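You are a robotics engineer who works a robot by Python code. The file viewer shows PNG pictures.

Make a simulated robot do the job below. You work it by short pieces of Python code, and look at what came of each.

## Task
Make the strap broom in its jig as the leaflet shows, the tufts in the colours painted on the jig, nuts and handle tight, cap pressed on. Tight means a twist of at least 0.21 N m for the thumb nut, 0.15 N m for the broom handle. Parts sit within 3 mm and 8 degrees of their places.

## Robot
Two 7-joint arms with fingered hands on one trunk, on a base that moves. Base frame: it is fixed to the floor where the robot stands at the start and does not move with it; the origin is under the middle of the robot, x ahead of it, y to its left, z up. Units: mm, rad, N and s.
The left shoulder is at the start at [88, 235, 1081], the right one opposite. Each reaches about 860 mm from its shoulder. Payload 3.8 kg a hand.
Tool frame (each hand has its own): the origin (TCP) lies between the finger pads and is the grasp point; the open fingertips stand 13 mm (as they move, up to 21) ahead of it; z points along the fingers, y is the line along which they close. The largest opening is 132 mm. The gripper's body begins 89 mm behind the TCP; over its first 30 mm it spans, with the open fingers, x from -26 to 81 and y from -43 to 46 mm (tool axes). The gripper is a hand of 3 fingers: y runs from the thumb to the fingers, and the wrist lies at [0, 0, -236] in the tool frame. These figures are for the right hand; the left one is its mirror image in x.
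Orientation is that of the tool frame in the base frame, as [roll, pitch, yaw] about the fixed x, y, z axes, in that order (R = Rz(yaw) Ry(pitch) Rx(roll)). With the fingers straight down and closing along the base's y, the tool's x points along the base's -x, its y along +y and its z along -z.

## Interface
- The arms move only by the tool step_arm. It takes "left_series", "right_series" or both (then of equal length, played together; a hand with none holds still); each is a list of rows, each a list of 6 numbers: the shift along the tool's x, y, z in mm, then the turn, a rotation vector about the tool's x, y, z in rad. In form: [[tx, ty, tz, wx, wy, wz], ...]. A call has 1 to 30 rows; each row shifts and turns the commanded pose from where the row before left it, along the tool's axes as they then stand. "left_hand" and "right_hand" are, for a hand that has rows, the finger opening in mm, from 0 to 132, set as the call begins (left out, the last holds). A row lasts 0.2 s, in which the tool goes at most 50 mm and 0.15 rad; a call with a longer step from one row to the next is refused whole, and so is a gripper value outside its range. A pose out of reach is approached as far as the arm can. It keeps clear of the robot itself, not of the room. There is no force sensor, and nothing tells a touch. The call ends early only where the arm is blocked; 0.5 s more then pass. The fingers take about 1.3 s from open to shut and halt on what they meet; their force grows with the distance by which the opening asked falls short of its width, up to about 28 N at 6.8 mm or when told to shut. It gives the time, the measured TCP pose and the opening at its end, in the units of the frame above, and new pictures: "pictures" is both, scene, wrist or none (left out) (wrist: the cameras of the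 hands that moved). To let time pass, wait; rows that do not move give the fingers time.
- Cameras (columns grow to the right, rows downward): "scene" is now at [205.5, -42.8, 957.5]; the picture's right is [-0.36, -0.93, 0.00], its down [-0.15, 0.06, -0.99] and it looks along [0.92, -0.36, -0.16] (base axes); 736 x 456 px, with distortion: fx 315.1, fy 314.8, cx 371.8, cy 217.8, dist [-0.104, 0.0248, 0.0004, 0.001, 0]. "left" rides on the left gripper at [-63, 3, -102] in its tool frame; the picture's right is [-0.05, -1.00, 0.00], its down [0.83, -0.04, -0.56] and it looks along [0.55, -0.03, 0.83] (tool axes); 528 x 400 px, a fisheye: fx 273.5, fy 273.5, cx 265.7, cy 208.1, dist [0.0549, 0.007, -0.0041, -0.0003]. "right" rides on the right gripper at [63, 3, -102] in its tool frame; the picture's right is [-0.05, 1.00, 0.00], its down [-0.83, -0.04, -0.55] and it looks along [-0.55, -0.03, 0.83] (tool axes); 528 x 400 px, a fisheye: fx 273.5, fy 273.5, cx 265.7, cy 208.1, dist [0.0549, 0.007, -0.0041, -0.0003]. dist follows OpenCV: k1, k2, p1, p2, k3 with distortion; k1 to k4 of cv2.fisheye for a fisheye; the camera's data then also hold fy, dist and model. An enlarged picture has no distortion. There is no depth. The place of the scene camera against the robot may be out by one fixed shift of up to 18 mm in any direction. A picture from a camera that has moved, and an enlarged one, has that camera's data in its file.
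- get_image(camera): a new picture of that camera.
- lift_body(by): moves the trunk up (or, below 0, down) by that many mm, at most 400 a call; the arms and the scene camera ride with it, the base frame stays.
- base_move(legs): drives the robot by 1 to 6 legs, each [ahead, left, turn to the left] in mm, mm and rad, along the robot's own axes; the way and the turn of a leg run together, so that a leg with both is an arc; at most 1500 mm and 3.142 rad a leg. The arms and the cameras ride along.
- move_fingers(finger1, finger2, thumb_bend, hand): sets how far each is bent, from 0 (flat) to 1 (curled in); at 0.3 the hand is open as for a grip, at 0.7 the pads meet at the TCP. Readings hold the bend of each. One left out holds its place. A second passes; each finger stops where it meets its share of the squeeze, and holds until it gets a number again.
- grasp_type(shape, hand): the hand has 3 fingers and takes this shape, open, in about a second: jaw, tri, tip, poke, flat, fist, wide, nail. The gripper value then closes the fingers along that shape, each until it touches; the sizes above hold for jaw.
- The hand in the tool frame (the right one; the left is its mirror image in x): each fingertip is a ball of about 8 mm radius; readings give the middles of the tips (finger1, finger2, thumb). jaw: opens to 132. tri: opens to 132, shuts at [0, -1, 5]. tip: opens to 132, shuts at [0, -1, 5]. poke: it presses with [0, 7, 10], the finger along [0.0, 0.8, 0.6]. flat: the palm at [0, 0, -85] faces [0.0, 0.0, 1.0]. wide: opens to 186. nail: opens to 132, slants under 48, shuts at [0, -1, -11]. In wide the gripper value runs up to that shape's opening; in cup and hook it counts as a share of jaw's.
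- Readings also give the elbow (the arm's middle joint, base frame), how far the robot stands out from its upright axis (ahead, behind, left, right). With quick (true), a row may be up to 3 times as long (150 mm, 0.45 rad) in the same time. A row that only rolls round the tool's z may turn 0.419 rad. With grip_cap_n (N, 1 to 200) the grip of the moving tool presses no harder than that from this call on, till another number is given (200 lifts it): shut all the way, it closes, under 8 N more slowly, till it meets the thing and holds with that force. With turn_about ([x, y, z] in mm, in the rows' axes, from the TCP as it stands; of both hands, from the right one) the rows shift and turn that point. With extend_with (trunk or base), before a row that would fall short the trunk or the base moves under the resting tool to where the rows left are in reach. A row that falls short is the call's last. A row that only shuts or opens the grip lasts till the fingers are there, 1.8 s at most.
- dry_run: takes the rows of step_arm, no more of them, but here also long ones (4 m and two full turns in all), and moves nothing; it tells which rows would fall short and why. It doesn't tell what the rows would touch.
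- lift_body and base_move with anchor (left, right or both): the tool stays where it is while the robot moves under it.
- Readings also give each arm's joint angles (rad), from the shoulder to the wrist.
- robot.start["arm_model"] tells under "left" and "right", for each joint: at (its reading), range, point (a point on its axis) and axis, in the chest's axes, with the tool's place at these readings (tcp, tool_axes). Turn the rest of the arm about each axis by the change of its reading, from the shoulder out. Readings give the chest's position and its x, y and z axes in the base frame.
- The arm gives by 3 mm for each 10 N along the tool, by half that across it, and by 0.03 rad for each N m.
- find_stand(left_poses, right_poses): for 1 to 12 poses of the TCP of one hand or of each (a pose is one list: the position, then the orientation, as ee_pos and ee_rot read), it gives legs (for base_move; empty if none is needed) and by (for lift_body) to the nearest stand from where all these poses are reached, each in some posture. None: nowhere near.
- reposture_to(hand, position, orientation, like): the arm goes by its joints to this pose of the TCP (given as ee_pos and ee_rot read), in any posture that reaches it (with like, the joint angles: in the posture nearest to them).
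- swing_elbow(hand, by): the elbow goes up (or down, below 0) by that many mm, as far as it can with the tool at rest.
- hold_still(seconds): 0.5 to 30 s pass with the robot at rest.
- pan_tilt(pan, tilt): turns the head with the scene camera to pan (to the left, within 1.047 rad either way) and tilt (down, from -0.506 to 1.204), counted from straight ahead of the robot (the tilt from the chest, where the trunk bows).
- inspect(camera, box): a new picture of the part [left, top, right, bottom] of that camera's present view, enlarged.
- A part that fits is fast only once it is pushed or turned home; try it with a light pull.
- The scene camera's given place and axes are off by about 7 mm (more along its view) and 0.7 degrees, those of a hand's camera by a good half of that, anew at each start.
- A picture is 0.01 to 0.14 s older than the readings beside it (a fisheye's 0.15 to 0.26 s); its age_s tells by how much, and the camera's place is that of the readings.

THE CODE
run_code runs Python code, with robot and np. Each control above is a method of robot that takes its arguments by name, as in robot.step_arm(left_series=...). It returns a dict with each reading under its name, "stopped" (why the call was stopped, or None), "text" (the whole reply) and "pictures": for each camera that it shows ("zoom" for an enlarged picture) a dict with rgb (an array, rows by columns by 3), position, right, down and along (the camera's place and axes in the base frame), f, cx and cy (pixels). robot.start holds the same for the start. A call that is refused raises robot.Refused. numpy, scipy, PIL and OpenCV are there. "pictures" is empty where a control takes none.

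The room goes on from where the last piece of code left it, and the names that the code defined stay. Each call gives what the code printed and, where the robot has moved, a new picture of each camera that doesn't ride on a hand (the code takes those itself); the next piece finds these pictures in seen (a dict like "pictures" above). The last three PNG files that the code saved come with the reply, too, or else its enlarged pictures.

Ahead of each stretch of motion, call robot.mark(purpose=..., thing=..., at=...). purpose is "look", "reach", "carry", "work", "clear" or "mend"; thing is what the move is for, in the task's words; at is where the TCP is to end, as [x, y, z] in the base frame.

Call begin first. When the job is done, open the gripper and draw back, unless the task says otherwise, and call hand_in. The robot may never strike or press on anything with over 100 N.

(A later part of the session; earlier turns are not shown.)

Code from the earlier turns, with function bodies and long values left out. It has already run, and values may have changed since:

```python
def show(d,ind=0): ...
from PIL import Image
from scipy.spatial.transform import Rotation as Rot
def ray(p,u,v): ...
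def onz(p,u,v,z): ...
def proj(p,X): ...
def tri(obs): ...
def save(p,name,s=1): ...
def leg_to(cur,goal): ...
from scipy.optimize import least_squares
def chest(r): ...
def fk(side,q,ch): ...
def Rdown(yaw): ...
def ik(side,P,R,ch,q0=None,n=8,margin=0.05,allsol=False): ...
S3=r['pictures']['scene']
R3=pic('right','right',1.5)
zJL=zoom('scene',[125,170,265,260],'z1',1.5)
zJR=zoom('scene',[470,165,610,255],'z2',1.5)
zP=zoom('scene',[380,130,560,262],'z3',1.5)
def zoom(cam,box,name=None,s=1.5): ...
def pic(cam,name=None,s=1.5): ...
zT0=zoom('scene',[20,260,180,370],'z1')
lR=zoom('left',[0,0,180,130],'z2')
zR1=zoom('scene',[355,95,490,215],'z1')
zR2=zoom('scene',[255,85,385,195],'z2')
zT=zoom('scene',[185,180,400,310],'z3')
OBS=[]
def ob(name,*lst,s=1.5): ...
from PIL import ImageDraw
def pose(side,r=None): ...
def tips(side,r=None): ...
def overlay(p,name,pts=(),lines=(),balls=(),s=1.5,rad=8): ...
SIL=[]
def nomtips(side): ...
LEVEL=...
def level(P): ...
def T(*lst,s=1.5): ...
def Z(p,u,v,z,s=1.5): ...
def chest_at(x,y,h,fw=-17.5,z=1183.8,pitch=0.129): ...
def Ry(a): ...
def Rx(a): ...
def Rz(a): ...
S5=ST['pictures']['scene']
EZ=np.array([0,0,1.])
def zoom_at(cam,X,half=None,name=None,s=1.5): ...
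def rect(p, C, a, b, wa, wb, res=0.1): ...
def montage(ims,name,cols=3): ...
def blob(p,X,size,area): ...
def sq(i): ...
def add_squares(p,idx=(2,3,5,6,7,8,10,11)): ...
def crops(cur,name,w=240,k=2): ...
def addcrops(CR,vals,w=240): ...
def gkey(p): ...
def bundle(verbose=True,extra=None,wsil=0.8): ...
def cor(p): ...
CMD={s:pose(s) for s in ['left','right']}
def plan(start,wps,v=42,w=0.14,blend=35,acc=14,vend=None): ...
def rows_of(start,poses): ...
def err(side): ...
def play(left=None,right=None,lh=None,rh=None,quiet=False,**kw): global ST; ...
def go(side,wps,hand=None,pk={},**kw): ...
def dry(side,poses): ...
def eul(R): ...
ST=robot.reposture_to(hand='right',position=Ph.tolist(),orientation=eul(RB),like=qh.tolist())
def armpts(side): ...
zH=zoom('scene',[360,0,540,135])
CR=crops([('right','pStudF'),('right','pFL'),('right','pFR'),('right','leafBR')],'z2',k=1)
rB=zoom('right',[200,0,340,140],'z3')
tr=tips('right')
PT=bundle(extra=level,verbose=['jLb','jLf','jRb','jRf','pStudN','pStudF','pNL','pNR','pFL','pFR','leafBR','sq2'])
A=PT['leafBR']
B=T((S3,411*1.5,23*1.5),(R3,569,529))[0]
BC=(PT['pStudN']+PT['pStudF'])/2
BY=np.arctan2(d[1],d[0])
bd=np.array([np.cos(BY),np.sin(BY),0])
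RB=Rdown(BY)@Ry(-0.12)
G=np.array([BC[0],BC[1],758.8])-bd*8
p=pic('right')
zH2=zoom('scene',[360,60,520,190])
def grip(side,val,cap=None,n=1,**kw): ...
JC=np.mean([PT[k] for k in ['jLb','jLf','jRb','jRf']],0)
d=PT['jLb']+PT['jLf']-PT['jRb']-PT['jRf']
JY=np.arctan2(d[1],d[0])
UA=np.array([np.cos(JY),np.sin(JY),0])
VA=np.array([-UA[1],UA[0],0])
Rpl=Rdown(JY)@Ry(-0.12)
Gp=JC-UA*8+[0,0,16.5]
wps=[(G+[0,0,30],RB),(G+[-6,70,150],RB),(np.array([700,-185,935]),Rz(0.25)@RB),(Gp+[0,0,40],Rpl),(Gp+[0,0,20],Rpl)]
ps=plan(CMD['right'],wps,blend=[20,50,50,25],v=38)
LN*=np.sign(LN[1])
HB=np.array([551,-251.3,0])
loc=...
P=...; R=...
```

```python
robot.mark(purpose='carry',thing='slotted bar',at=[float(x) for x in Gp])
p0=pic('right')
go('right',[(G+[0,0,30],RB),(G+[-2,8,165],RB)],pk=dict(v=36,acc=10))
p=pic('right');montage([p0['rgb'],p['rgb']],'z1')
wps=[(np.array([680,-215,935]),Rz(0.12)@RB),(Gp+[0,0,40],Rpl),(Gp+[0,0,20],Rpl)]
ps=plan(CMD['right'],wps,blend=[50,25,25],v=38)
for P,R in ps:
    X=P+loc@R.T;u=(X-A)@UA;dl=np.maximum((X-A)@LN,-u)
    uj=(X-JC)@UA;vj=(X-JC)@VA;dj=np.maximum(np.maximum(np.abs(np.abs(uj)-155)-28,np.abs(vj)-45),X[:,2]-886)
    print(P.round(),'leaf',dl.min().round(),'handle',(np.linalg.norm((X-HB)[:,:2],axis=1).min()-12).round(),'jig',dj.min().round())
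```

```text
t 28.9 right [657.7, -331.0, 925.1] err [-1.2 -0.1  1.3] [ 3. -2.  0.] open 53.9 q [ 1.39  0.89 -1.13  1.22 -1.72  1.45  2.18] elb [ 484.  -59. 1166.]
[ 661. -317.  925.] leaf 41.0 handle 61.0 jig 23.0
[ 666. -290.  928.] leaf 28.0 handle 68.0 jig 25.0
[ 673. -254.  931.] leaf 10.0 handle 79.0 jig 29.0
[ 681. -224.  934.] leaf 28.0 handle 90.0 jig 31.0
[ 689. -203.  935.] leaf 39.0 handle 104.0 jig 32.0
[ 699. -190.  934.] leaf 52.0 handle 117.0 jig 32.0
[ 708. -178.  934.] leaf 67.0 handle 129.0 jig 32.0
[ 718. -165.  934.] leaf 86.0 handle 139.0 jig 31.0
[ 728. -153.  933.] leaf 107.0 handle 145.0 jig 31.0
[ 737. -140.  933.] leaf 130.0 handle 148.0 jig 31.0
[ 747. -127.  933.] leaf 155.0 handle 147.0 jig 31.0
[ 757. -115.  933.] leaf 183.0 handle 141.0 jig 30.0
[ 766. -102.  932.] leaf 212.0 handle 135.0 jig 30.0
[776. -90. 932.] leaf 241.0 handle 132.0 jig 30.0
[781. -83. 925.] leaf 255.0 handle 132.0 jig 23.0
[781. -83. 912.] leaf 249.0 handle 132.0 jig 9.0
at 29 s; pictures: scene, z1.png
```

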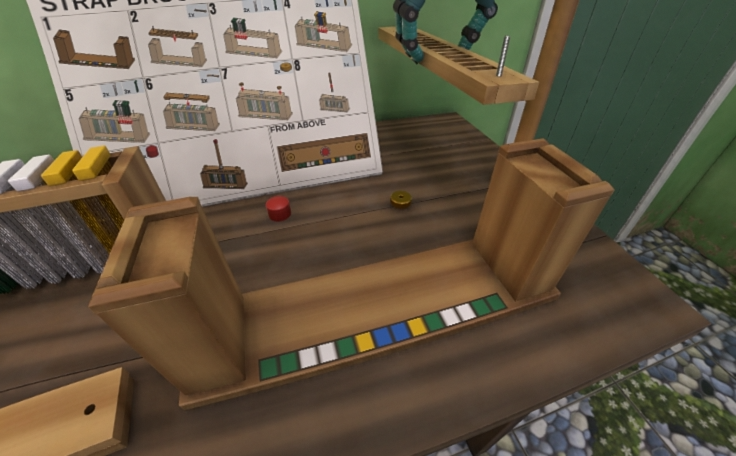

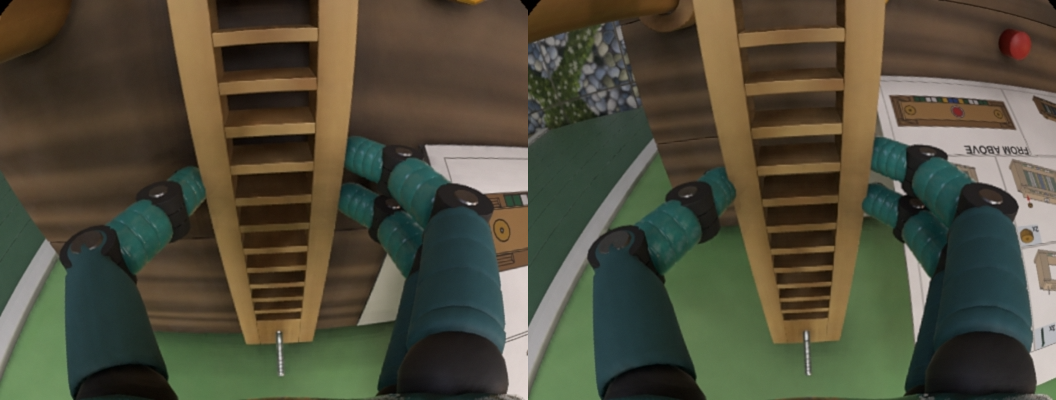

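```python
wps=[(np.array([668,-200,935]),Rz(0.05)@RB),(Gp+[0,0,40],Rpl),(Gp+[0,0,18],Rpl)]
go('right',wps,pk=dict(blend=[45,25,25],v=38,vend=6))
def inhand(side,Pref,Rref,X):  # where a point picked up at (Pref,Rref) now is
    P,R=CMD[side];return P+R@Rref.T@(np.array(X)-Pref)
pred={n:inhand('right',G,RB,PT[n]) for n in ['pNL','pNR','pFL','pFR','pStudN','pStudF']}
print(pred)
CR=crops([('scene',pred['pStudN']),('scene',pred['pStudF']),('left',pred['pStudN']),('left',pred['pStudF']),('scene',pred['pNL']),('scene',pred['pFL']),('left',pred['pNL']),('left',pred['pFL']),('scene',pred['pNR']),('scene',pred['pFR']),('left',pred['pNR']),('left',pred['pFR'])],'z1',k=1)
p=pic('left','z2')
```

```text
t 32.8 right [780.4, -82.4, 909.7] err [-0.9  0.2  0. ] [-2. -0. -3.] open 53.9 q [ 1.32  0.97 -1.18  2.13 -1.69  1.43  1.42] elb [ 456.  -44. 1156.]
{'pNL': array([621.63, -70.24, 908.47]), 'pNR': array([ 628.11, -129.97,  908.27]), 'pFL': array([950.49, -33.75, 908.46]), 'pFR': array([957.61, -93.28, 908.21]), 'pStudN': array([650.05, -97.01, 945.75]), 'pStudF': array([928.36, -66.39, 945.76])}
at 33 s; pictures: scene, z1.png, z2.png
```

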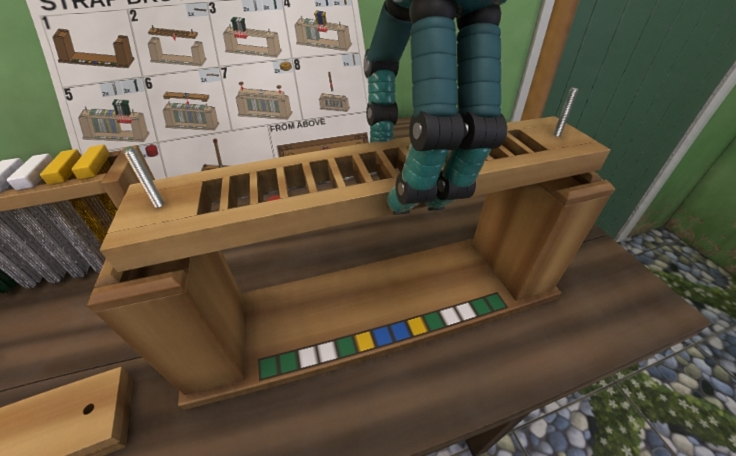

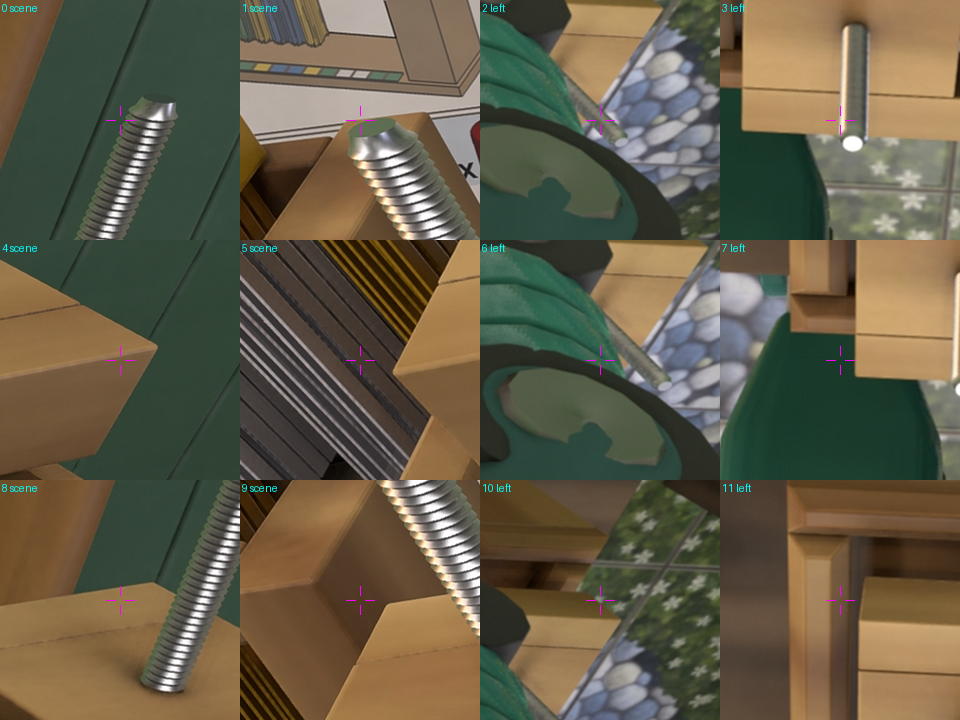

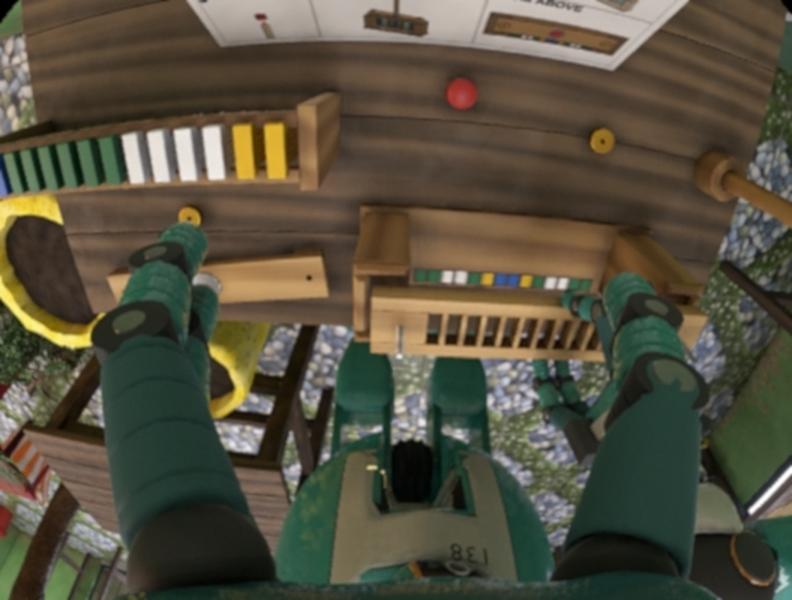

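```python
def cropuv(CR,i,U,V,w=240):
    n,p,u,v,k=CR[i];return p,u+(U-(i%4)*w-w/2)/k,v+(V-(i//4)*w-w/2)/k
def fitpose(obs,P0,R0,sig=None,prior=(20,0.2)):
    rs=[(np.array(m,float),)+ray(cor(p),u,v)+((sig or {}).get(p['cam'],0.3),) for m,(p,u,v) in obs]
    def f(x,raw=False):
        R=Rot.from_rotvec(x[3:]).as_matrix()@R0
        e=[np.cross(P0+x[:3]+R@m-o,d)/(1 if raw else s) for m,o,d,s in rs]
        return np.linalg.norm(e,axis=1) if raw else np.r_[np.ravel(e),x[:3]/prior[0],x[3:]/prior[1]]
    x=least_squares(f,np.zeros(6),x_scale=[1,1,1,.01,.01,.01]).x
    return P0+x[:3],Rot.from_rotvec(x[3:]).as_matrix()@R0,f(x,True).round(1)
RJ=Rz(JY)
def J(X): return (np.array(X)-JC)@RJ
def W(u,v,z): return JC+RJ@np.array([u,v,z],float)
hl=np.linalg.norm(PT['pFL']+PT['pFR']-PT['pNL']-PT['pNR'])/4;hs=np.linalg.norm(PT['pStudF']-PT['pStudN'])/2;print(hl,hs)
M={0:(-hs,0,37.4),1:(hs,0,37.4),2:(-hs,0,37.4),3:(hs,0,37.4),4:(-hl,30,0),5:(hl,30,0),7:(hl,30,0),8:(-hl,-30,0),9:(hl,-30,0),10:(-hl,-30,0),11:(hl,-30,0)}
V={0:(153,102),1:(370,127),2:(622,141),3:(852,143),4:(157,347),5:(393,374),7:(855,376),8:(153,582),9:(387,604),10:(617,619),11:(858,622)}
Pb,Rb,e=fitpose([(M[i],cropuv(CR,i,*V[i])) for i in M],W(0,0,33),RJ,sig={'left':1.0})
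print(J(Pb),Rot.from_matrix(RJ.T@Rb).as_rotvec()*1000,e)
print('seat ends',J(Z(zJL,588,207,JC[2])),J(Z(zJR,490,205,JC[2])),[J(PT[k]) for k in ['jLb','jLf','jRb','jRf']])
```

```text
165.60614108459893 139.99778634831404
[-3.18  2.37 34.89] [-13.5    7.88   5.79] [0.6 0.7 4.3 1.4 0.4 0.5 1.2 0.2 0.6 3.3 1.3]
seat ends [166.65 -30.97   0.  ] [-166.63  -30.79    0.  ] [array([130.45, -31.21,  -0.06]), array([130.68,  31.21,  -0.26]), array([-130.25,  -31.15,    0.09]), array([-130.89,   31.15,    0.23])]
at 33 s; pictures: none, as the robot has not moved
```

```python
def retarget(side,Pobj,Robj,Pgoal,Rgoal):
    P,R=CMD[side];D=Rgoal@Robj.T
    return Pgoal+D@(P-Pobj),D@R
a=retarget('right',Pb,Rb,W(0,0,27),RJ);b=retarget('right',Pb,Rb,W(0,0,14.6),RJ)
go('right',[a,b],pk=dict(v=5,acc=4,vend=2,blend=2))
def barfit(z,views):
    M=dict(sN=(-hs,0,37.4),sF=(hs,0,37.4),NL=(-hl,30,0),FL=(hl,30,0),NR=(-hl,-30,0),FR=(hl,-30,0))
    return M,crops([(c,W(*(np.array(M[n])+[0,0,z]))) for c,n in views],'z1',k=1)
views=[('scene',n) for n in ['sN','sF','NL','FL','NR','FR']]+[('left','FL'),('left','FR')]
M,CR=barfit(15,views)
```

```text
t 34.2 right [785.4, -84.3, 895.2] err [0.7 0.2 5.9] [-2. -8.  3.] open 54.0 q [ 1.29  0.95 -1.2   2.09 -1.71  1.4   1.4 ] elb [ 457.  -41. 1144.]
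at 34 s; pictures: scene, z1.png
```

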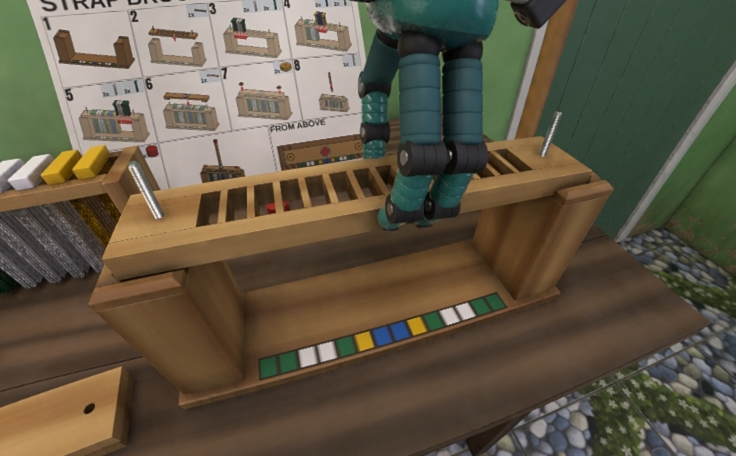

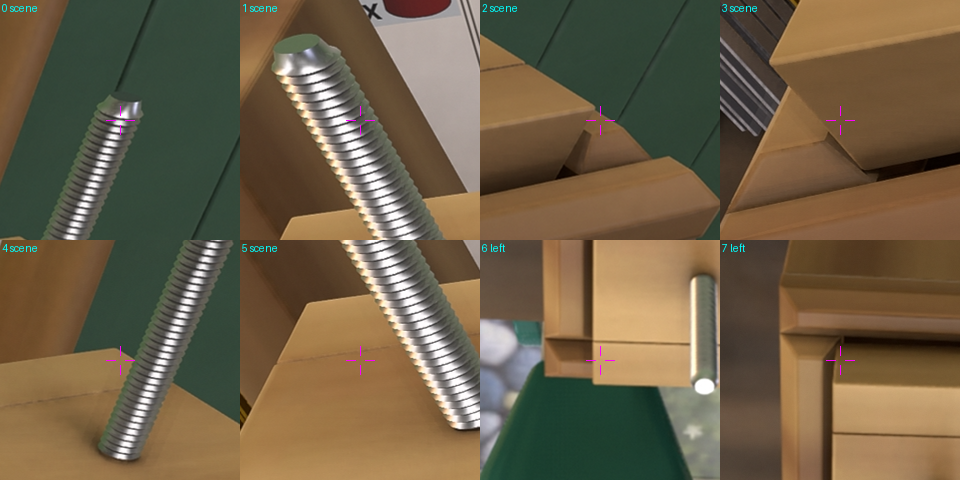

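```python
V={0:(125,98),1:(297,44),2:(596,106),3:(770,62),4:(116,348),5:(307,303),6:(593,384),7:(833,384)}
Pb,Rb,e=fitpose([(M[views[i][1]],cropuv(CR,i,*V[i])) for i in V],W(0,0,20),RJ,sig={'left':1.0})
print(J(Pb),Rot.from_matrix(RJ.T@Rb).as_rotvec()*1000,e)
print([J(Pb+Rb@np.array([a,b,-15])) for a in (-hl,hl) for b in (-30,30)])
def check_squares(p,idx=(2,3,5,6,7,8,10,11)):
    out=[]
    for i in idx:
        X=PT['sq%d'%i];uv=proj(cor(p),[X+a*UA*9+b*VA*10 for a in(-1,1) for b in (-1,1)]);H,W_=p['rgb'].shape[:2]
        if uv.min()<0 or uv[:,0].max()>W_ or uv[:,1].max()>H: continue
        Y=blob(p,X,24,14*16)
        if Y is not None: out.append((i,((Y-X)@RJ)[:2].round(2).tolist()))
    return out
zs=zoom('scene',[250,280,510,390]);print(check_squares(zs),zs['position'],S5['position'])
z1=zoom('scene',[80,220,220,320],'z1');z2=zoom('scene',[490,130,630,230],'z2')
```

```text
[ 1.63 -0.06 21.1 ] [ -1.31 -21.76   1.01] [0.2 0.6 0.2 0.3 0.2 0.2 0.6 0.8]
[array([-163.58,  -30.25,    2.54]), array([-163.64,   29.75,    2.46]), array([167.55, -29.91,   9.74]), array([167.49,  30.09,   9.66])]
Traceback (most recent call last):
  File "code34", line 14, in <module>
    zs=zoom('scene',[250,280,510,390]);print(check_squares(zs),zs['position'],S5['position'])
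                                             ~~~~~~~~~~~~~^^^^
  File "code34", line 9, in check_squares
    X=PT['sq%d'%i];uv=proj(cor(p),[X+a*UA*9+b*VA*10 for a in(-1,1) for b in (-1,1)]);H,W_=p['rgb'].shape[:2]
      ~~^^^^^^^^^^
KeyError: 'sq6'
at 34 s; pictures: 172_zoom.png
```

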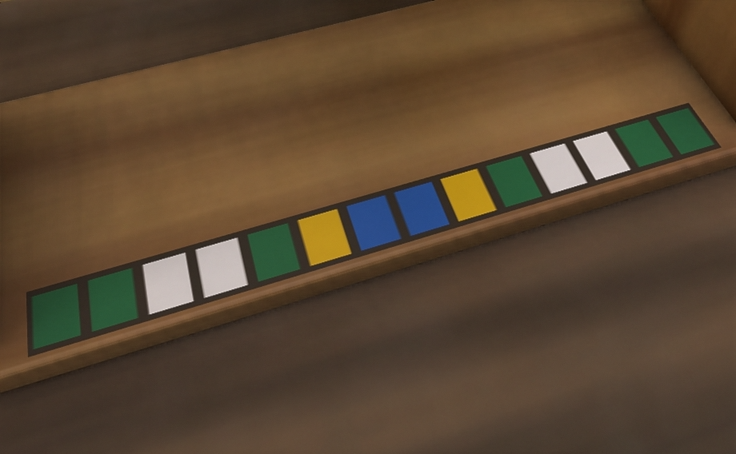

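```python
robot.mark(purpose='mend',thing='slotted bar',at=[float(x) for x in CMD['right'][0]-UA*1.8])
P,R=CMD['right']
play(right=[(P+[0,0,5]-UA*0.3,R),(P+[0,0,8]-UA*1.2,R),(P+[0,0,8]-UA*1.8,R),(P+[0,0,4]-UA*1.8,R),(P+[0,0,1.5]-UA*1.8,R),(P-UA*1.8,R)])
M,CR=barfit(15,views)
def check_squares(p,idx=(2,3,5,8,10,11)):
    out=[]
    for i in idx:
        X=PT['sq%d'%i];uv=proj(cor(p),[X+a*UA*9+b*VA*10 for a in(-1,1) for b in (-1,1)]);H,W_=p['rgb'].shape[:2]
        if uv.min()<0 or uv[:,0].max()>W_ or uv[:,1].max()>H: continue
        Y=blob(p,X,24,14*16)
        if Y is not None: out.append((i,((Y-X)@RJ)[:2].round(2).tolist()))
    return out
zs=zoom('scene',[250,280,510,390]);print(check_squares(zs),zs['position'],S5['position'])
```

```text
t 35.5 right [782.5, -84.4, 892.4] err [-0.4  0.3  3.1] [-6. -3.  5.] open 54.0 q [ 1.28  0.95 -1.2   2.09 -1.72  1.41  1.4 ] elb [ 458.  -43. 1146.]
[(2, [0.2, -0.02]), (3, [0.22, -0.04]), (5, [0.24, -0.02]), (8, [0.25, -0.08]), (10, [0.25, -0.12]), (11, [0.25, -0.11])] [ 841.3   80.2 1031.3] [ 841.3   79.8 1032. ]
at 36 s; pictures: scene, z1.png
```

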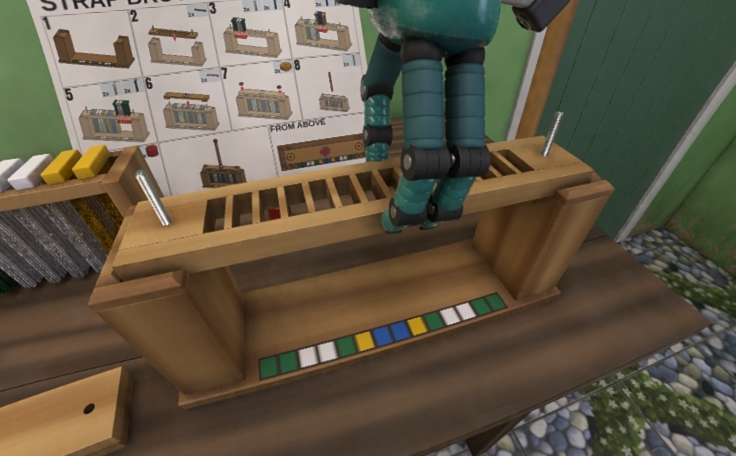

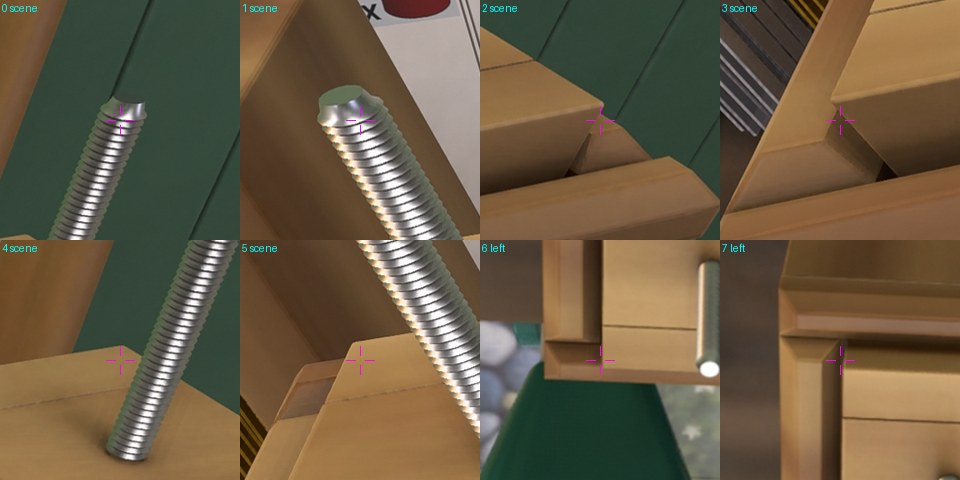

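```python
V={0:(129,100),1:(341,96),2:(603,104),3:(832,101),4:(122,346),5:(353,343),6:(604,368),7:(843,368)}
Pb,Rb,e=fitpose([(M[views[i][1]],cropuv(CR,i,*V[i])) for i in V],W(0,0,20),RJ,sig={'left':1.0})
print(J(Pb),Rot.from_matrix(RJ.T@Rb).as_rotvec()*1000,e)
def zbelow(p,U,V,X,s=1.5):
    o,d=ray(cor(p),(U+.5)/s-.5,(V+.5)/s-.5);t=np.linalg.lstsq(np.c_[d,-EZ],X-o,rcond=None)[0];return t[1]
print('thickness',zbelow(zP,476,650,PT['pNL']),'top bar',zbelow(zT,925,628,PT['tFR']),zbelow(zT,930,595,PT['tFR']),zbelow(zT0,838,607,PT['tFR']))
```

```text
[-0.32 -0.33 17.59] [-3.14 -1.89  2.73] [0.4 0.7 0.2 0.3 0.3 0.3 0.8 0.6]
thickness -17.143946642572836 top bar -21.597434587936537 -10.312611189644592 -21.87249562071806
at 36 s; pictures: none, as the robot has not moved
```

```python
rk0=np.array([1047.1,-198.3,881.5]);rk1=np.array([1382.7,-158.7,881.5]);RY=np.arctan2(*(rk1-rk0)[[1,0]]);print(RY)
RK=[rk0+(rk1-rk0)*i/13 for i in range(14)]
P,R=CMD['right'];park=np.array([560,-70,1010.])
robot.mark(purpose='clear',thing='slotted bar',at=park.tolist())
play(right=[(P+[0,0,1.5],R),(P+[0,0,3],R)],rh=76,quiet=True)
pr=plan(CMD['right'],[(P+[0,0,90],R),(park,Rdown(JY))],blend=50)
pl=plan(CMD['left'],[(RK[6]+[0,0,90],Rdown(RY)),(RK[6]+[0,0,28],Rdown(RY))],blend=40,vend=8)
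dry('right',pr);dry('left',pl)
robot.mark(purpose='reach',thing='green tuft',at=[float(x) for x in RK[6]])
play(left=pl,right=pr,lh=60)
print(ST['left_fingertips'])
M,CR=barfit(17.5,views[:6])
p=pic('left');overlay(p,'z2',pts=RK,balls=tips('left'))
```

```text
0.11745450210788863
every row is in reach
right fingertips at the last pose, as now bent (base frame): [[543.0, -26.0, 1005.0], [567.0, -24.0, 1005.0], [565.0, -113.0, 1006.0]]
every row is in reach
left fingertips at the last pose, as now bent (base frame): [[1204.0, -103.0, 903.0], [1180.0, -106.0, 903.0], [1210.0, -253.0, 904.0]]
t 40.1 left [1201.1, -177.5, 908.3] err [-0.9  2.5 -1.2] [2. 1. 2.] open 59.2 q [ 1.32  1.13 -1.2   1.54 -1.59  1.46  0.69] elb [1338.   83. 1179.]
t 40.1 right [560.8, -69.8, 1010.7] err [0.8 0.2 0.7] [-5. -1.  4.] open 75.3 q [ 1.23  1.7  -0.97  2.27 -1.35  1.5   0.9 ] elb [ 323.  118. 1263.]
[[-12.7, 38.0, 5.6], [11.5, 37.0, 4.8], [0.4, -39.3, 3.9]]
at 40 s; pictures: scene, z1.png, z2.png
```

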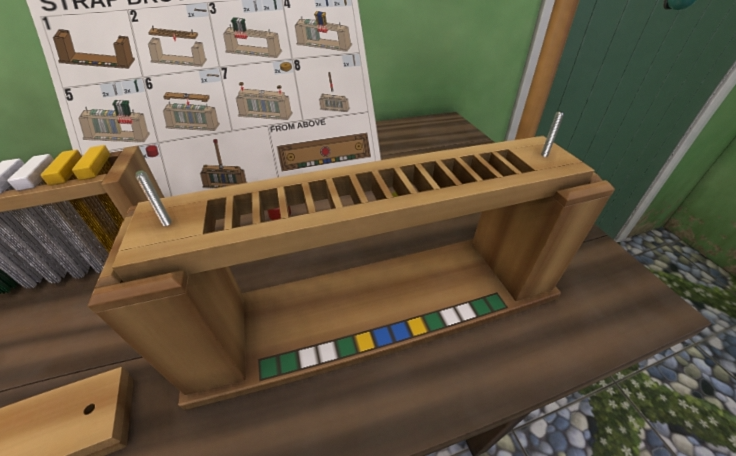

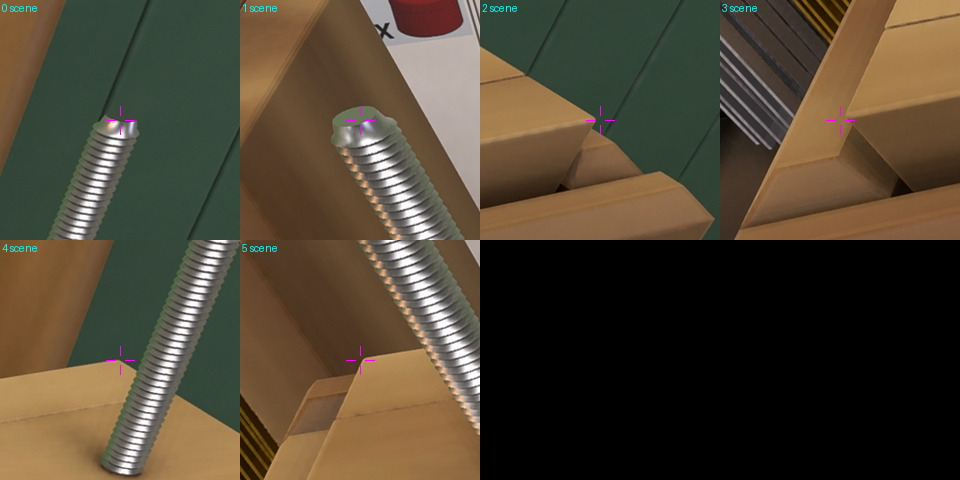

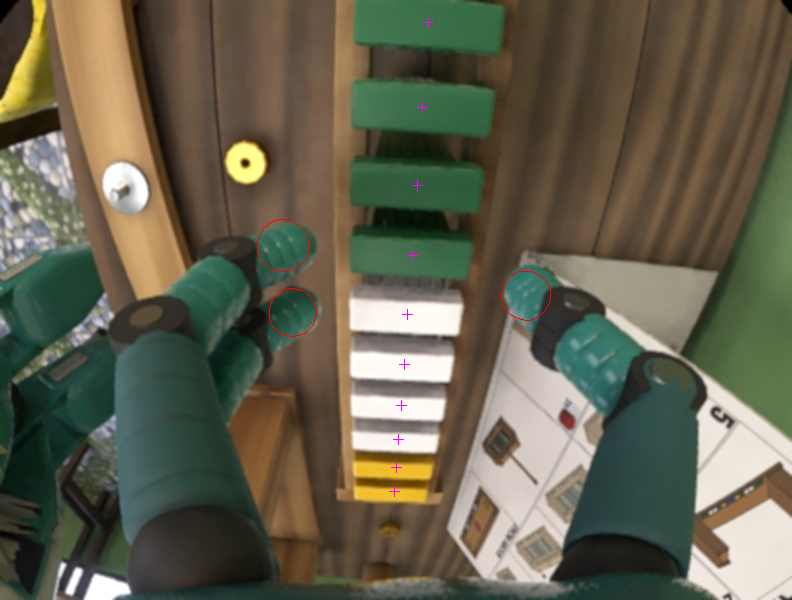

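```python
V={0:(119,118),1:(356,117),2:(596,118),3:(846,120),4:(119,360),5:(364,359)}
PBAR,RBAR,e=fitpose([(M[views[i][1]],cropuv(CR,i,*V[i])) for i in V],W(0,0,17.5),RJ,prior=(5,0.003))
print(J(PBAR),Rot.from_matrix(RJ.T@RBAR).as_rotvec()*1000,e)
UR=np.array([np.cos(RY),np.sin(RY),0]);VR=np.array([-UR[1],UR[0],0])
lK1=zoom('left',[205,90,345,230],'z1')
lK2=zoom('left',[205,215,335,345],'z2')
lK3=zoom('left',[215,0,355,140])
im,Gd=rect(lK1,RK[6],-VR,-UR,80,80,0.1)
im=Image.fromarray(im);d=ImageDraw.Draw(im);d.line([400,0,400,800],fill=(255,0,255));d.line([0,400,800,400],fill=(255,0,255));im.save('z3.png')
```

```text
[-0.05 -0.39 17.42] [-0.24  0.5   0.16] [0.2 0.5 0.2 0.3 0.2 0.2]
at 40 s; pictures: z1.png, z2.png, z3.png
```

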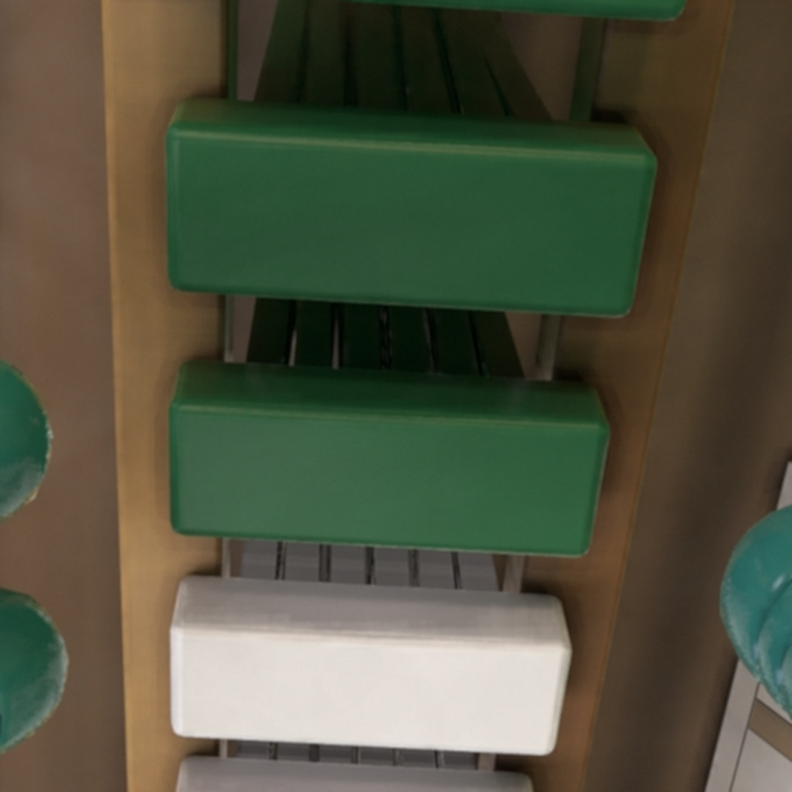

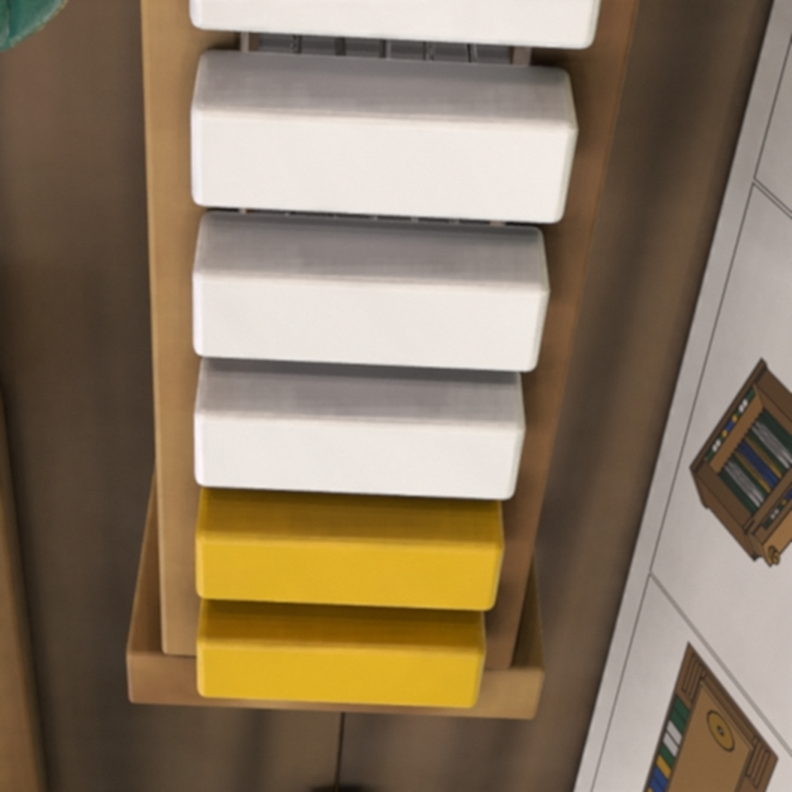

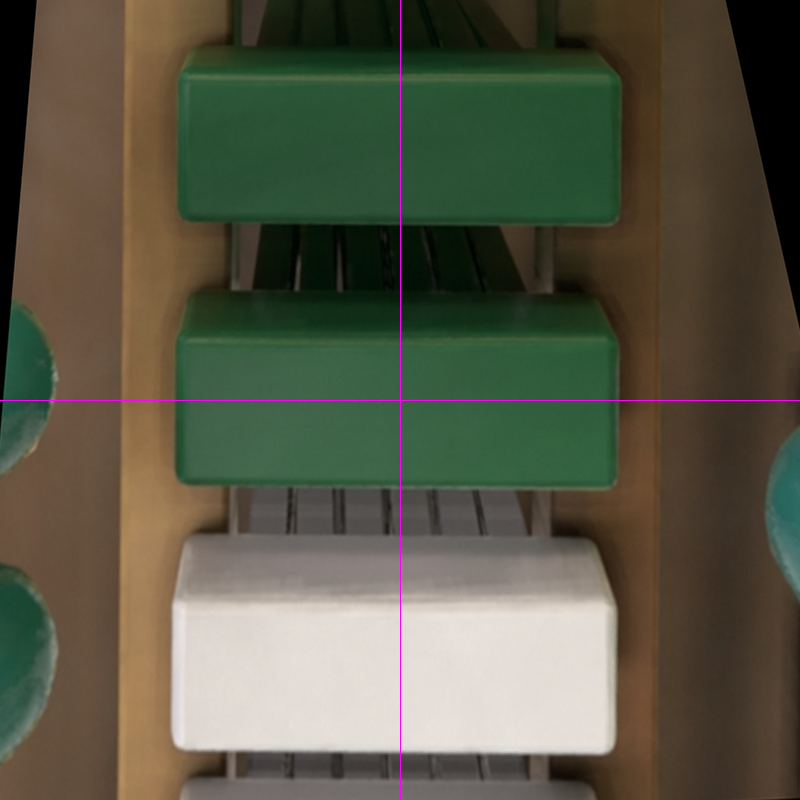

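```python
ob('k0',(zR1,708,215),(lK2,340,667),(lR,603,612))
ob('k2',(zR1,523,169),(lK2,358,455))
ob('k6',(zR2,814,167),(lK1,387,480))
ob('k7',(zR2,739,149),(lK1,407,226))
ob('k13',(zR2,364,62),(lR,38,608))
LEVEL.append(['k0','k2','k6','k7','k13'])
CRl=crops([('left','nutL'),('left','tStud')],'z1',k=1)
for n in ['k0','k2','k6','k7']: print(n,tri([(cor(p),u,v) for n_,p,u,v in OBS if n_==n]))
X=Z(zR1,697,250,881.5);print('head h',zbelow(zR1,696,289,X))
X=Z(zR1,503,197,881.5)-VR*8-UR*(-2.5);print('strap end',zbelow(zR1,478,638,X))
print('left-cam height of hand',lK1['position'],cor(lK1)['position'])
```

```text
k0 (array([1046.24, -197.35,  882.06]), [0.2, 0.6, 0.7])
k2 (array([1097.74, -191.11,  882.82]), [0.0, 0.0])
k6 (array([1201.55, -179.98,  882.84]), [0.1, 0.1])
k7 (array([1227.46, -176.87,  883.15]), [0.1, 0.1])
head h -9.384488840745473
strap end -136.26124735752595
left-cam height of hand [1264.2 -167.7 1009.9] [1265.88 -165.54 1015.  ]
at 40 s; pictures: z1.png
```

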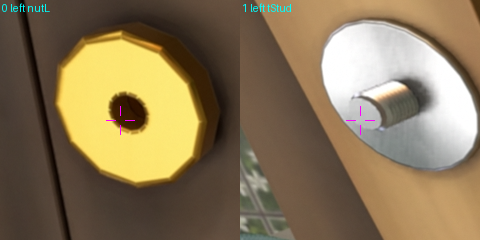

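```python
k0=np.array([1045.9,-197.4,882.8]);k6=np.array([1201.55,-179.98,882.8]);k7=np.array([1227.46,-176.87,882.8])
RY=0.1185;UR=np.array([np.cos(RY),np.sin(RY),0]);VR=np.array([-UR[1],UR[0],0])
RK=[k6+UR*26.08*(i-6) for i in range(14)];print(RK[0],RK[2],RK[13])
TL=Rx(-0.018)
OFF={'left':np.array([-0.7,2.0,-1.0]),'right':np.zeros(3)}
Gk=RK[6]+[0,0,2.7]-OFF['left']
go('left',[(Gk+[0,0,12],Rdown(RY)@TL),(Gk,Rdown(RY)@TL)],hand=53,pk=dict(v=9,acc=5,vend=3,blend=4))
pa=zoom('left',[180,120,360,300])
grip('left',0,cap=8)
print(ST['left_fingertips'])
pb=zoom('left',[180,120,360,300])
montage([overlay(pa,None,s=1),overlay(pb,None,s=1,balls=tips('left'))],'z1')
```

```text
[1046.17 -198.48  882.8 ] [1097.96 -192.31  882.8 ] [1382.83 -158.4   882.8 ]
t 41.4 left [1201.0, -182.5, 884.7] err [-1.2 -0.5 -1.8] [-0. -1.  0.] open 51.5 q [ 1.29  1.1  -1.22  1.5  -1.61  1.44  0.68] elb [1331.   79. 1168.]
t 42.5 left [1202.7, -179.5, 885.4] err [ 0.5  2.5 -1.1] [-0. -3.  0.] open 40.6 q [ 1.29  1.1  -1.22  1.5  -1.61  1.44  0.68] elb [1331.   81. 1167.]
[[-11.5, 31.0, 4.8], [12.1, 31.0, 4.6], [-0.2, -26.0, 3.5]]
at 43 s; pictures: scene, z1.png
```

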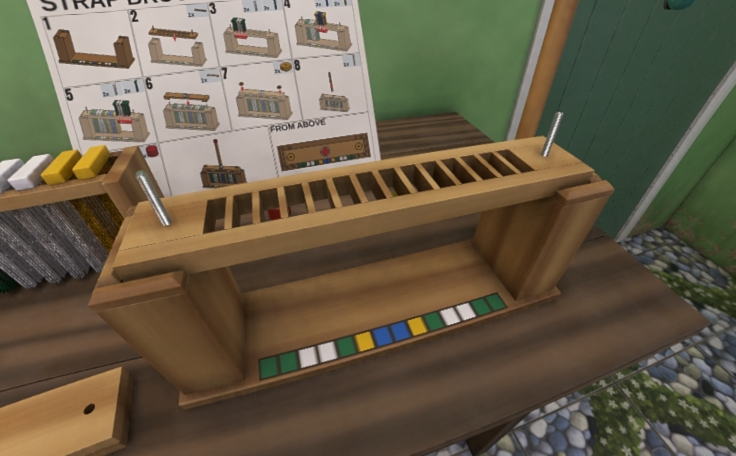

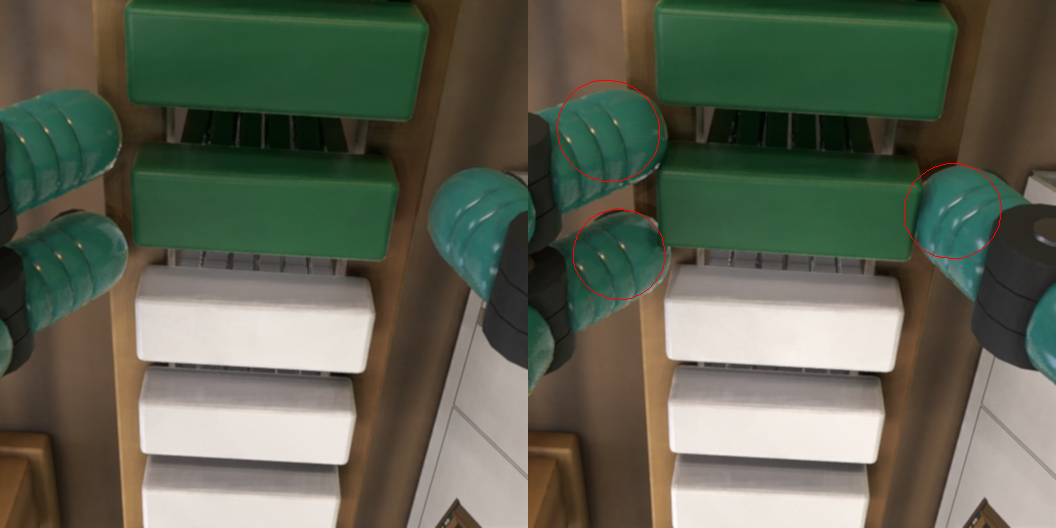

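```python
def slotP(i,z=0): return PBAR+RBAR@np.array([17*(6.5-i),0,z])
robot.mark(purpose='carry',thing='green tuft',at=[float(x) for x in slotP(0,14)])
P,R=CMD['left']
go('left',[(P+[0,0,165],R)],pk=dict(v=32,acc=8,vend=12))
print(ST['left_fingertips'])
pc=zoom('left',[180,120,360,300]);pd=zoom('left',[225,95,315,185])
montage([overlay(pc,None,s=1),overlay(pd,None,s=1)],'z1')
```

```text
t 44.6 left [1202.3, -180.2, 1051.2] err [ 0.   1.8 -0.3] [-0. -1.  0.] open 39.9 q [ 1.54  1.18 -1.11  1.49 -1.45  1.74  0.67] elb [1331.   83. 1241.]
[[-12.2, 29.9, 5.0], [12.2, 29.2, 5.5], [-0.2, -26.0, 3.5]]
at 45 s; pictures: scene, z1.png
```

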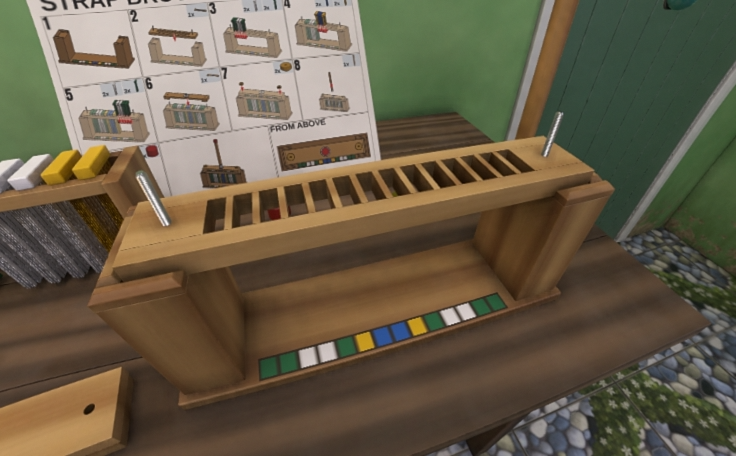

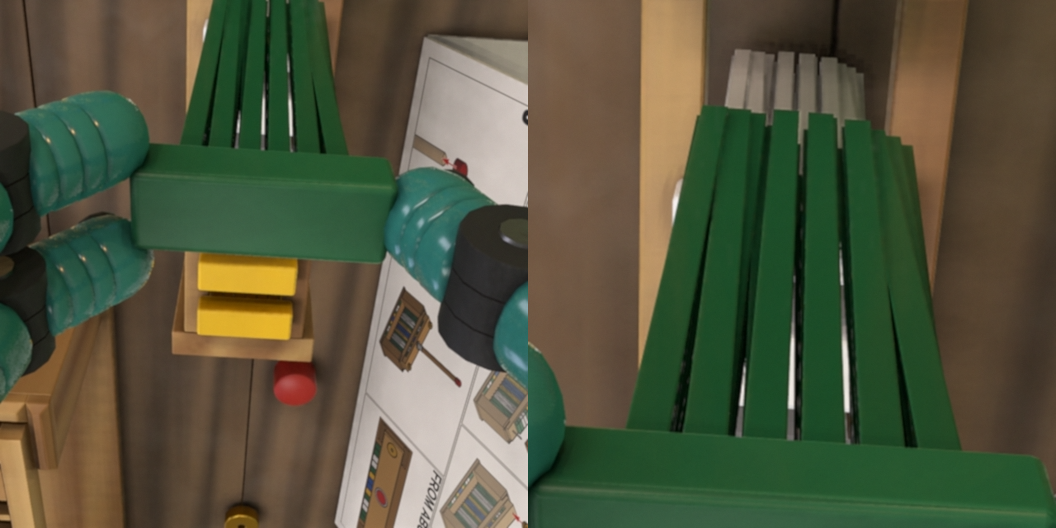

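```python
RT=Rdown(JY)@TL
def hover(i): return slotP(i,149)-VA*2.0-np.array([-0.4,1.0,-1.0])
H0=hover(0)
ps=plan(CMD['left'],[(H0+UA*16-VA*52+[0,0,8],RT),(H0,RT)],blend=30,vend=6)
dry('left',ps)
play(left=ps)
sA=zoom('scene',[120,120,290,250],'z1')
lA=zoom('left',[225,85,315,175],'z2')
rA=pic('right','z3')
```

```text
every row is in reach
left fingertips at the last pose, as now bent (base frame): [[908.0, -41.0, 1037.0], [884.0, -44.0, 1037.0], [902.0, -98.0, 1037.0]]
t 47.2 left [897.7, -71.7, 1040.0] err [-2.   1.2 -2.6] [-2.  1. -2.] open 39.8 q [ 1.71  0.66 -1.15  1.86 -1.4   1.68  1.57] elb [1186.  -15. 1240.]
at 47 s; pictures: scene, z1.png, z2.png, z3.png
```

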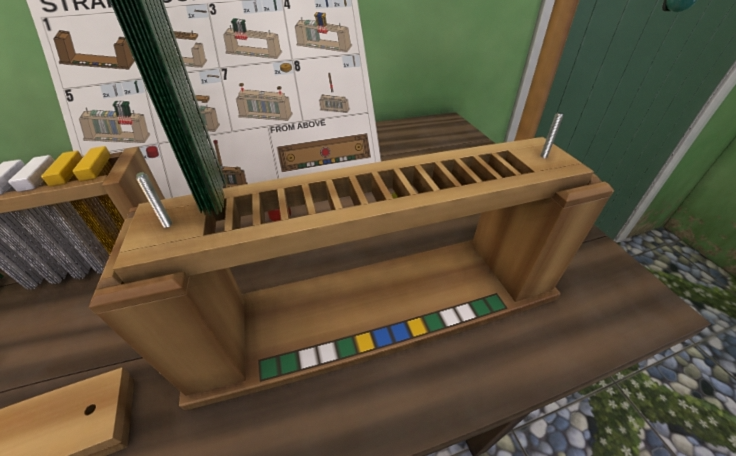

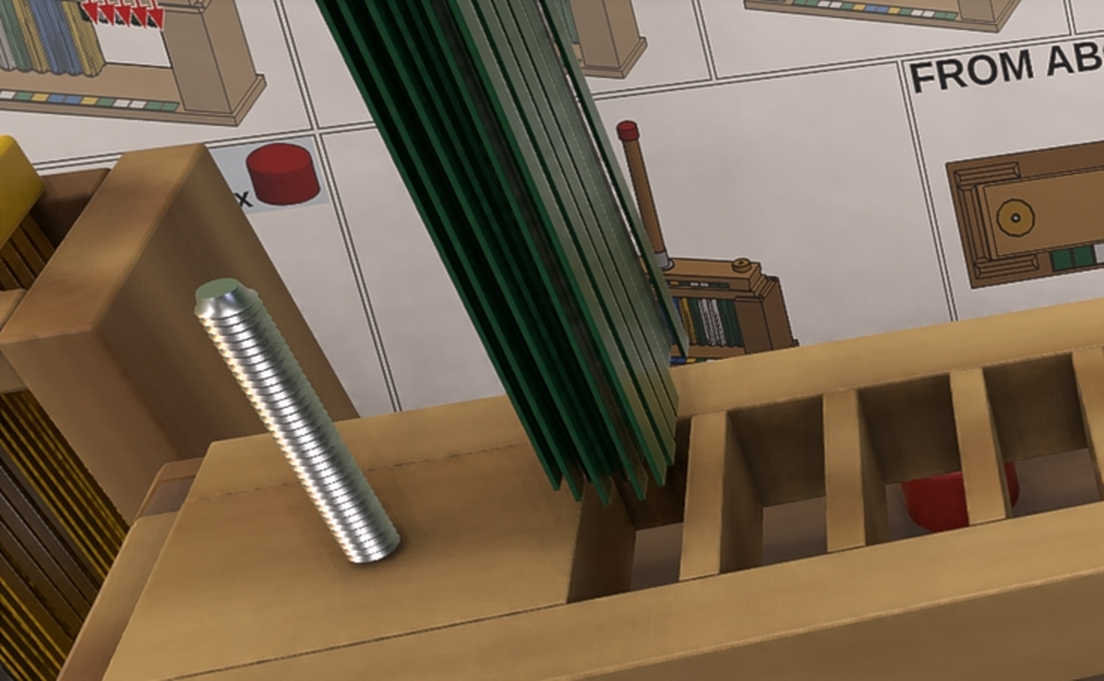

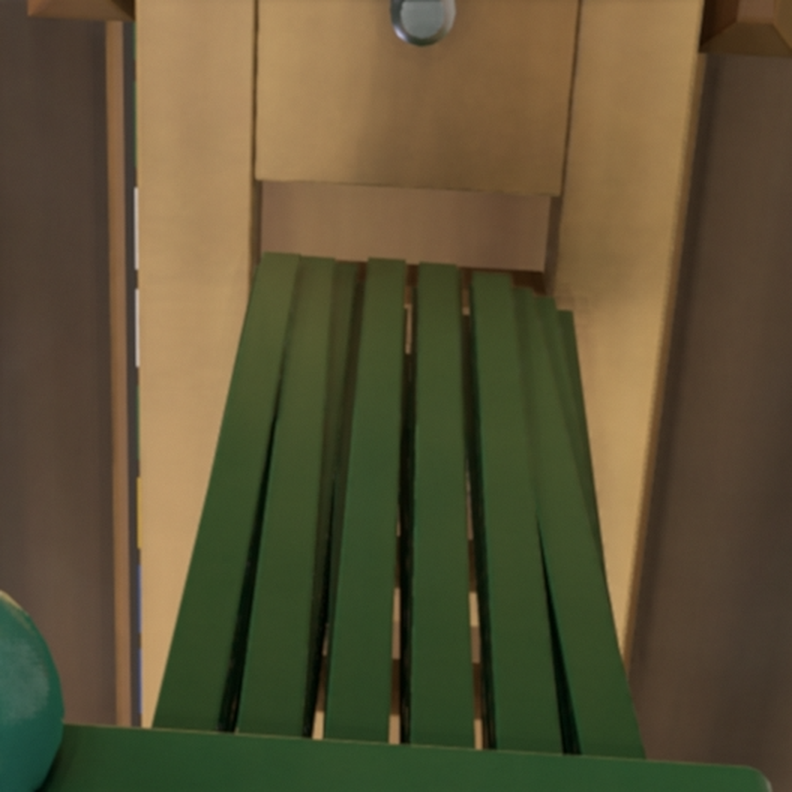

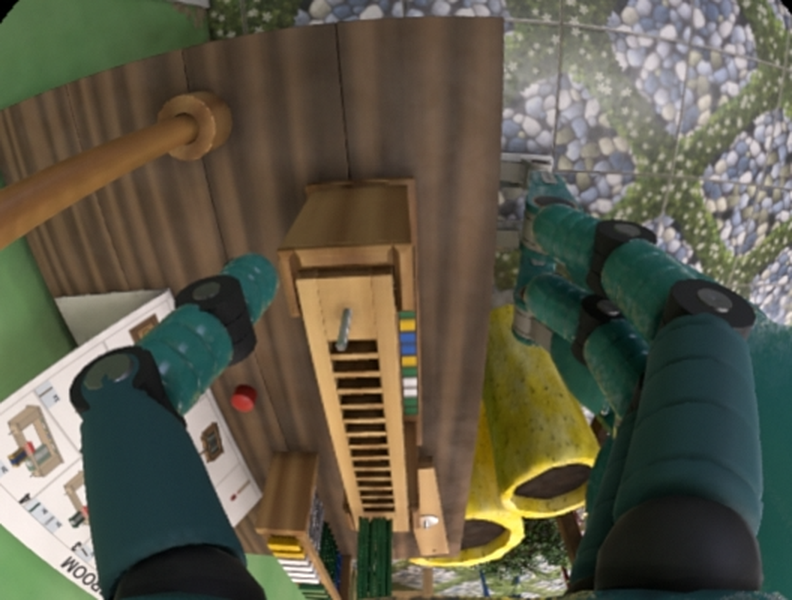

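```python
def Bf(X): return (np.array(X)-PBAR)@RBAR
zb=PBAR[2]
print('slot corners scene',[Bf(Z(sA,*uv,zb)) for uv in [(567,603),(679,580),(719,573),(828,551),(865,545),(726,410),(822,393),(859,389),(949,373)]])
print('slot corners left',[Bf(Z(lA,*uv,zb)) for uv in [(255,180),(562,195)]])
X,e=T((lA,262,253),(sA,557,490));print(Bf(X),e)
rA=zoom('right',[205,310,295,400],'z1')
for z in [14,17,20]:
    print(z,'left',[Bf(Z(lA,*uv,zb+z))[:2] for uv in [(262,253),(388,259),(513,273),(573,311)]],'scene',[Bf(Z(sA,*uv,zb+z))[:2] for uv in [(557,490),(578,501),(606,504),(641,500),(661,486),(673,462),(690,355)]])
```

```text
slot corners scene [array([117.19,  16.82,   0.06]), array([104.77,  16.56,   0.06]), array([100.23,  16.68,   0.05]), array([87.61, 16.49,  0.05]), array([83.24, 16.7 ,  0.05]), array([100.31, -17.31,   0.05]), array([ 87.74, -17.47,   0.04]), array([ 82.82, -16.92,   0.04]), array([ 70.59, -17.09,   0.03])]
slot corners left [array([118.71,  15.8 ,   0.06]), array([118.88, -18.21,   0.06])]
[114.1   13.96  14.12] [0.4, 0.4]
14 left [array([114.44,  14.13]), array([114.52,   0.71]), array([113.77, -12.69]), array([110.14, -19.48])] scene [array([113.83,  13.61]), array([111.36,  16.39]), array([108.29,  17.89]), array([104.57,  18.32]), array([102.55,  16.37]), array([101.47,  12.15]), array([100.54, -10.12])]
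17 left [array([115.19,  13.98]), array([115.27,   0.72]), array([114.53, -12.51]), array([110.95, -19.21])] scene [array([112.39,  17.78]), array([109.99,  20.49]), array([107.  ,  21.95]), array([103.38,  22.36]), array([101.42,  20.46]), array([100.36,  16.36]), array([99.45, -5.31])]
20 left [array([115.94,  13.83]), array([116.02,   0.74]), array([115.29, -12.33]), array([111.75, -18.95])] scene [array([110.96,  21.95]), array([108.62,  24.59]), array([105.71,  26.  ]), array([102.19,  26.41]), array([100.28,  24.56]), array([99.26, 20.57]), array([98.37, -0.51])]
at 47 s; pictures: z1.png
```

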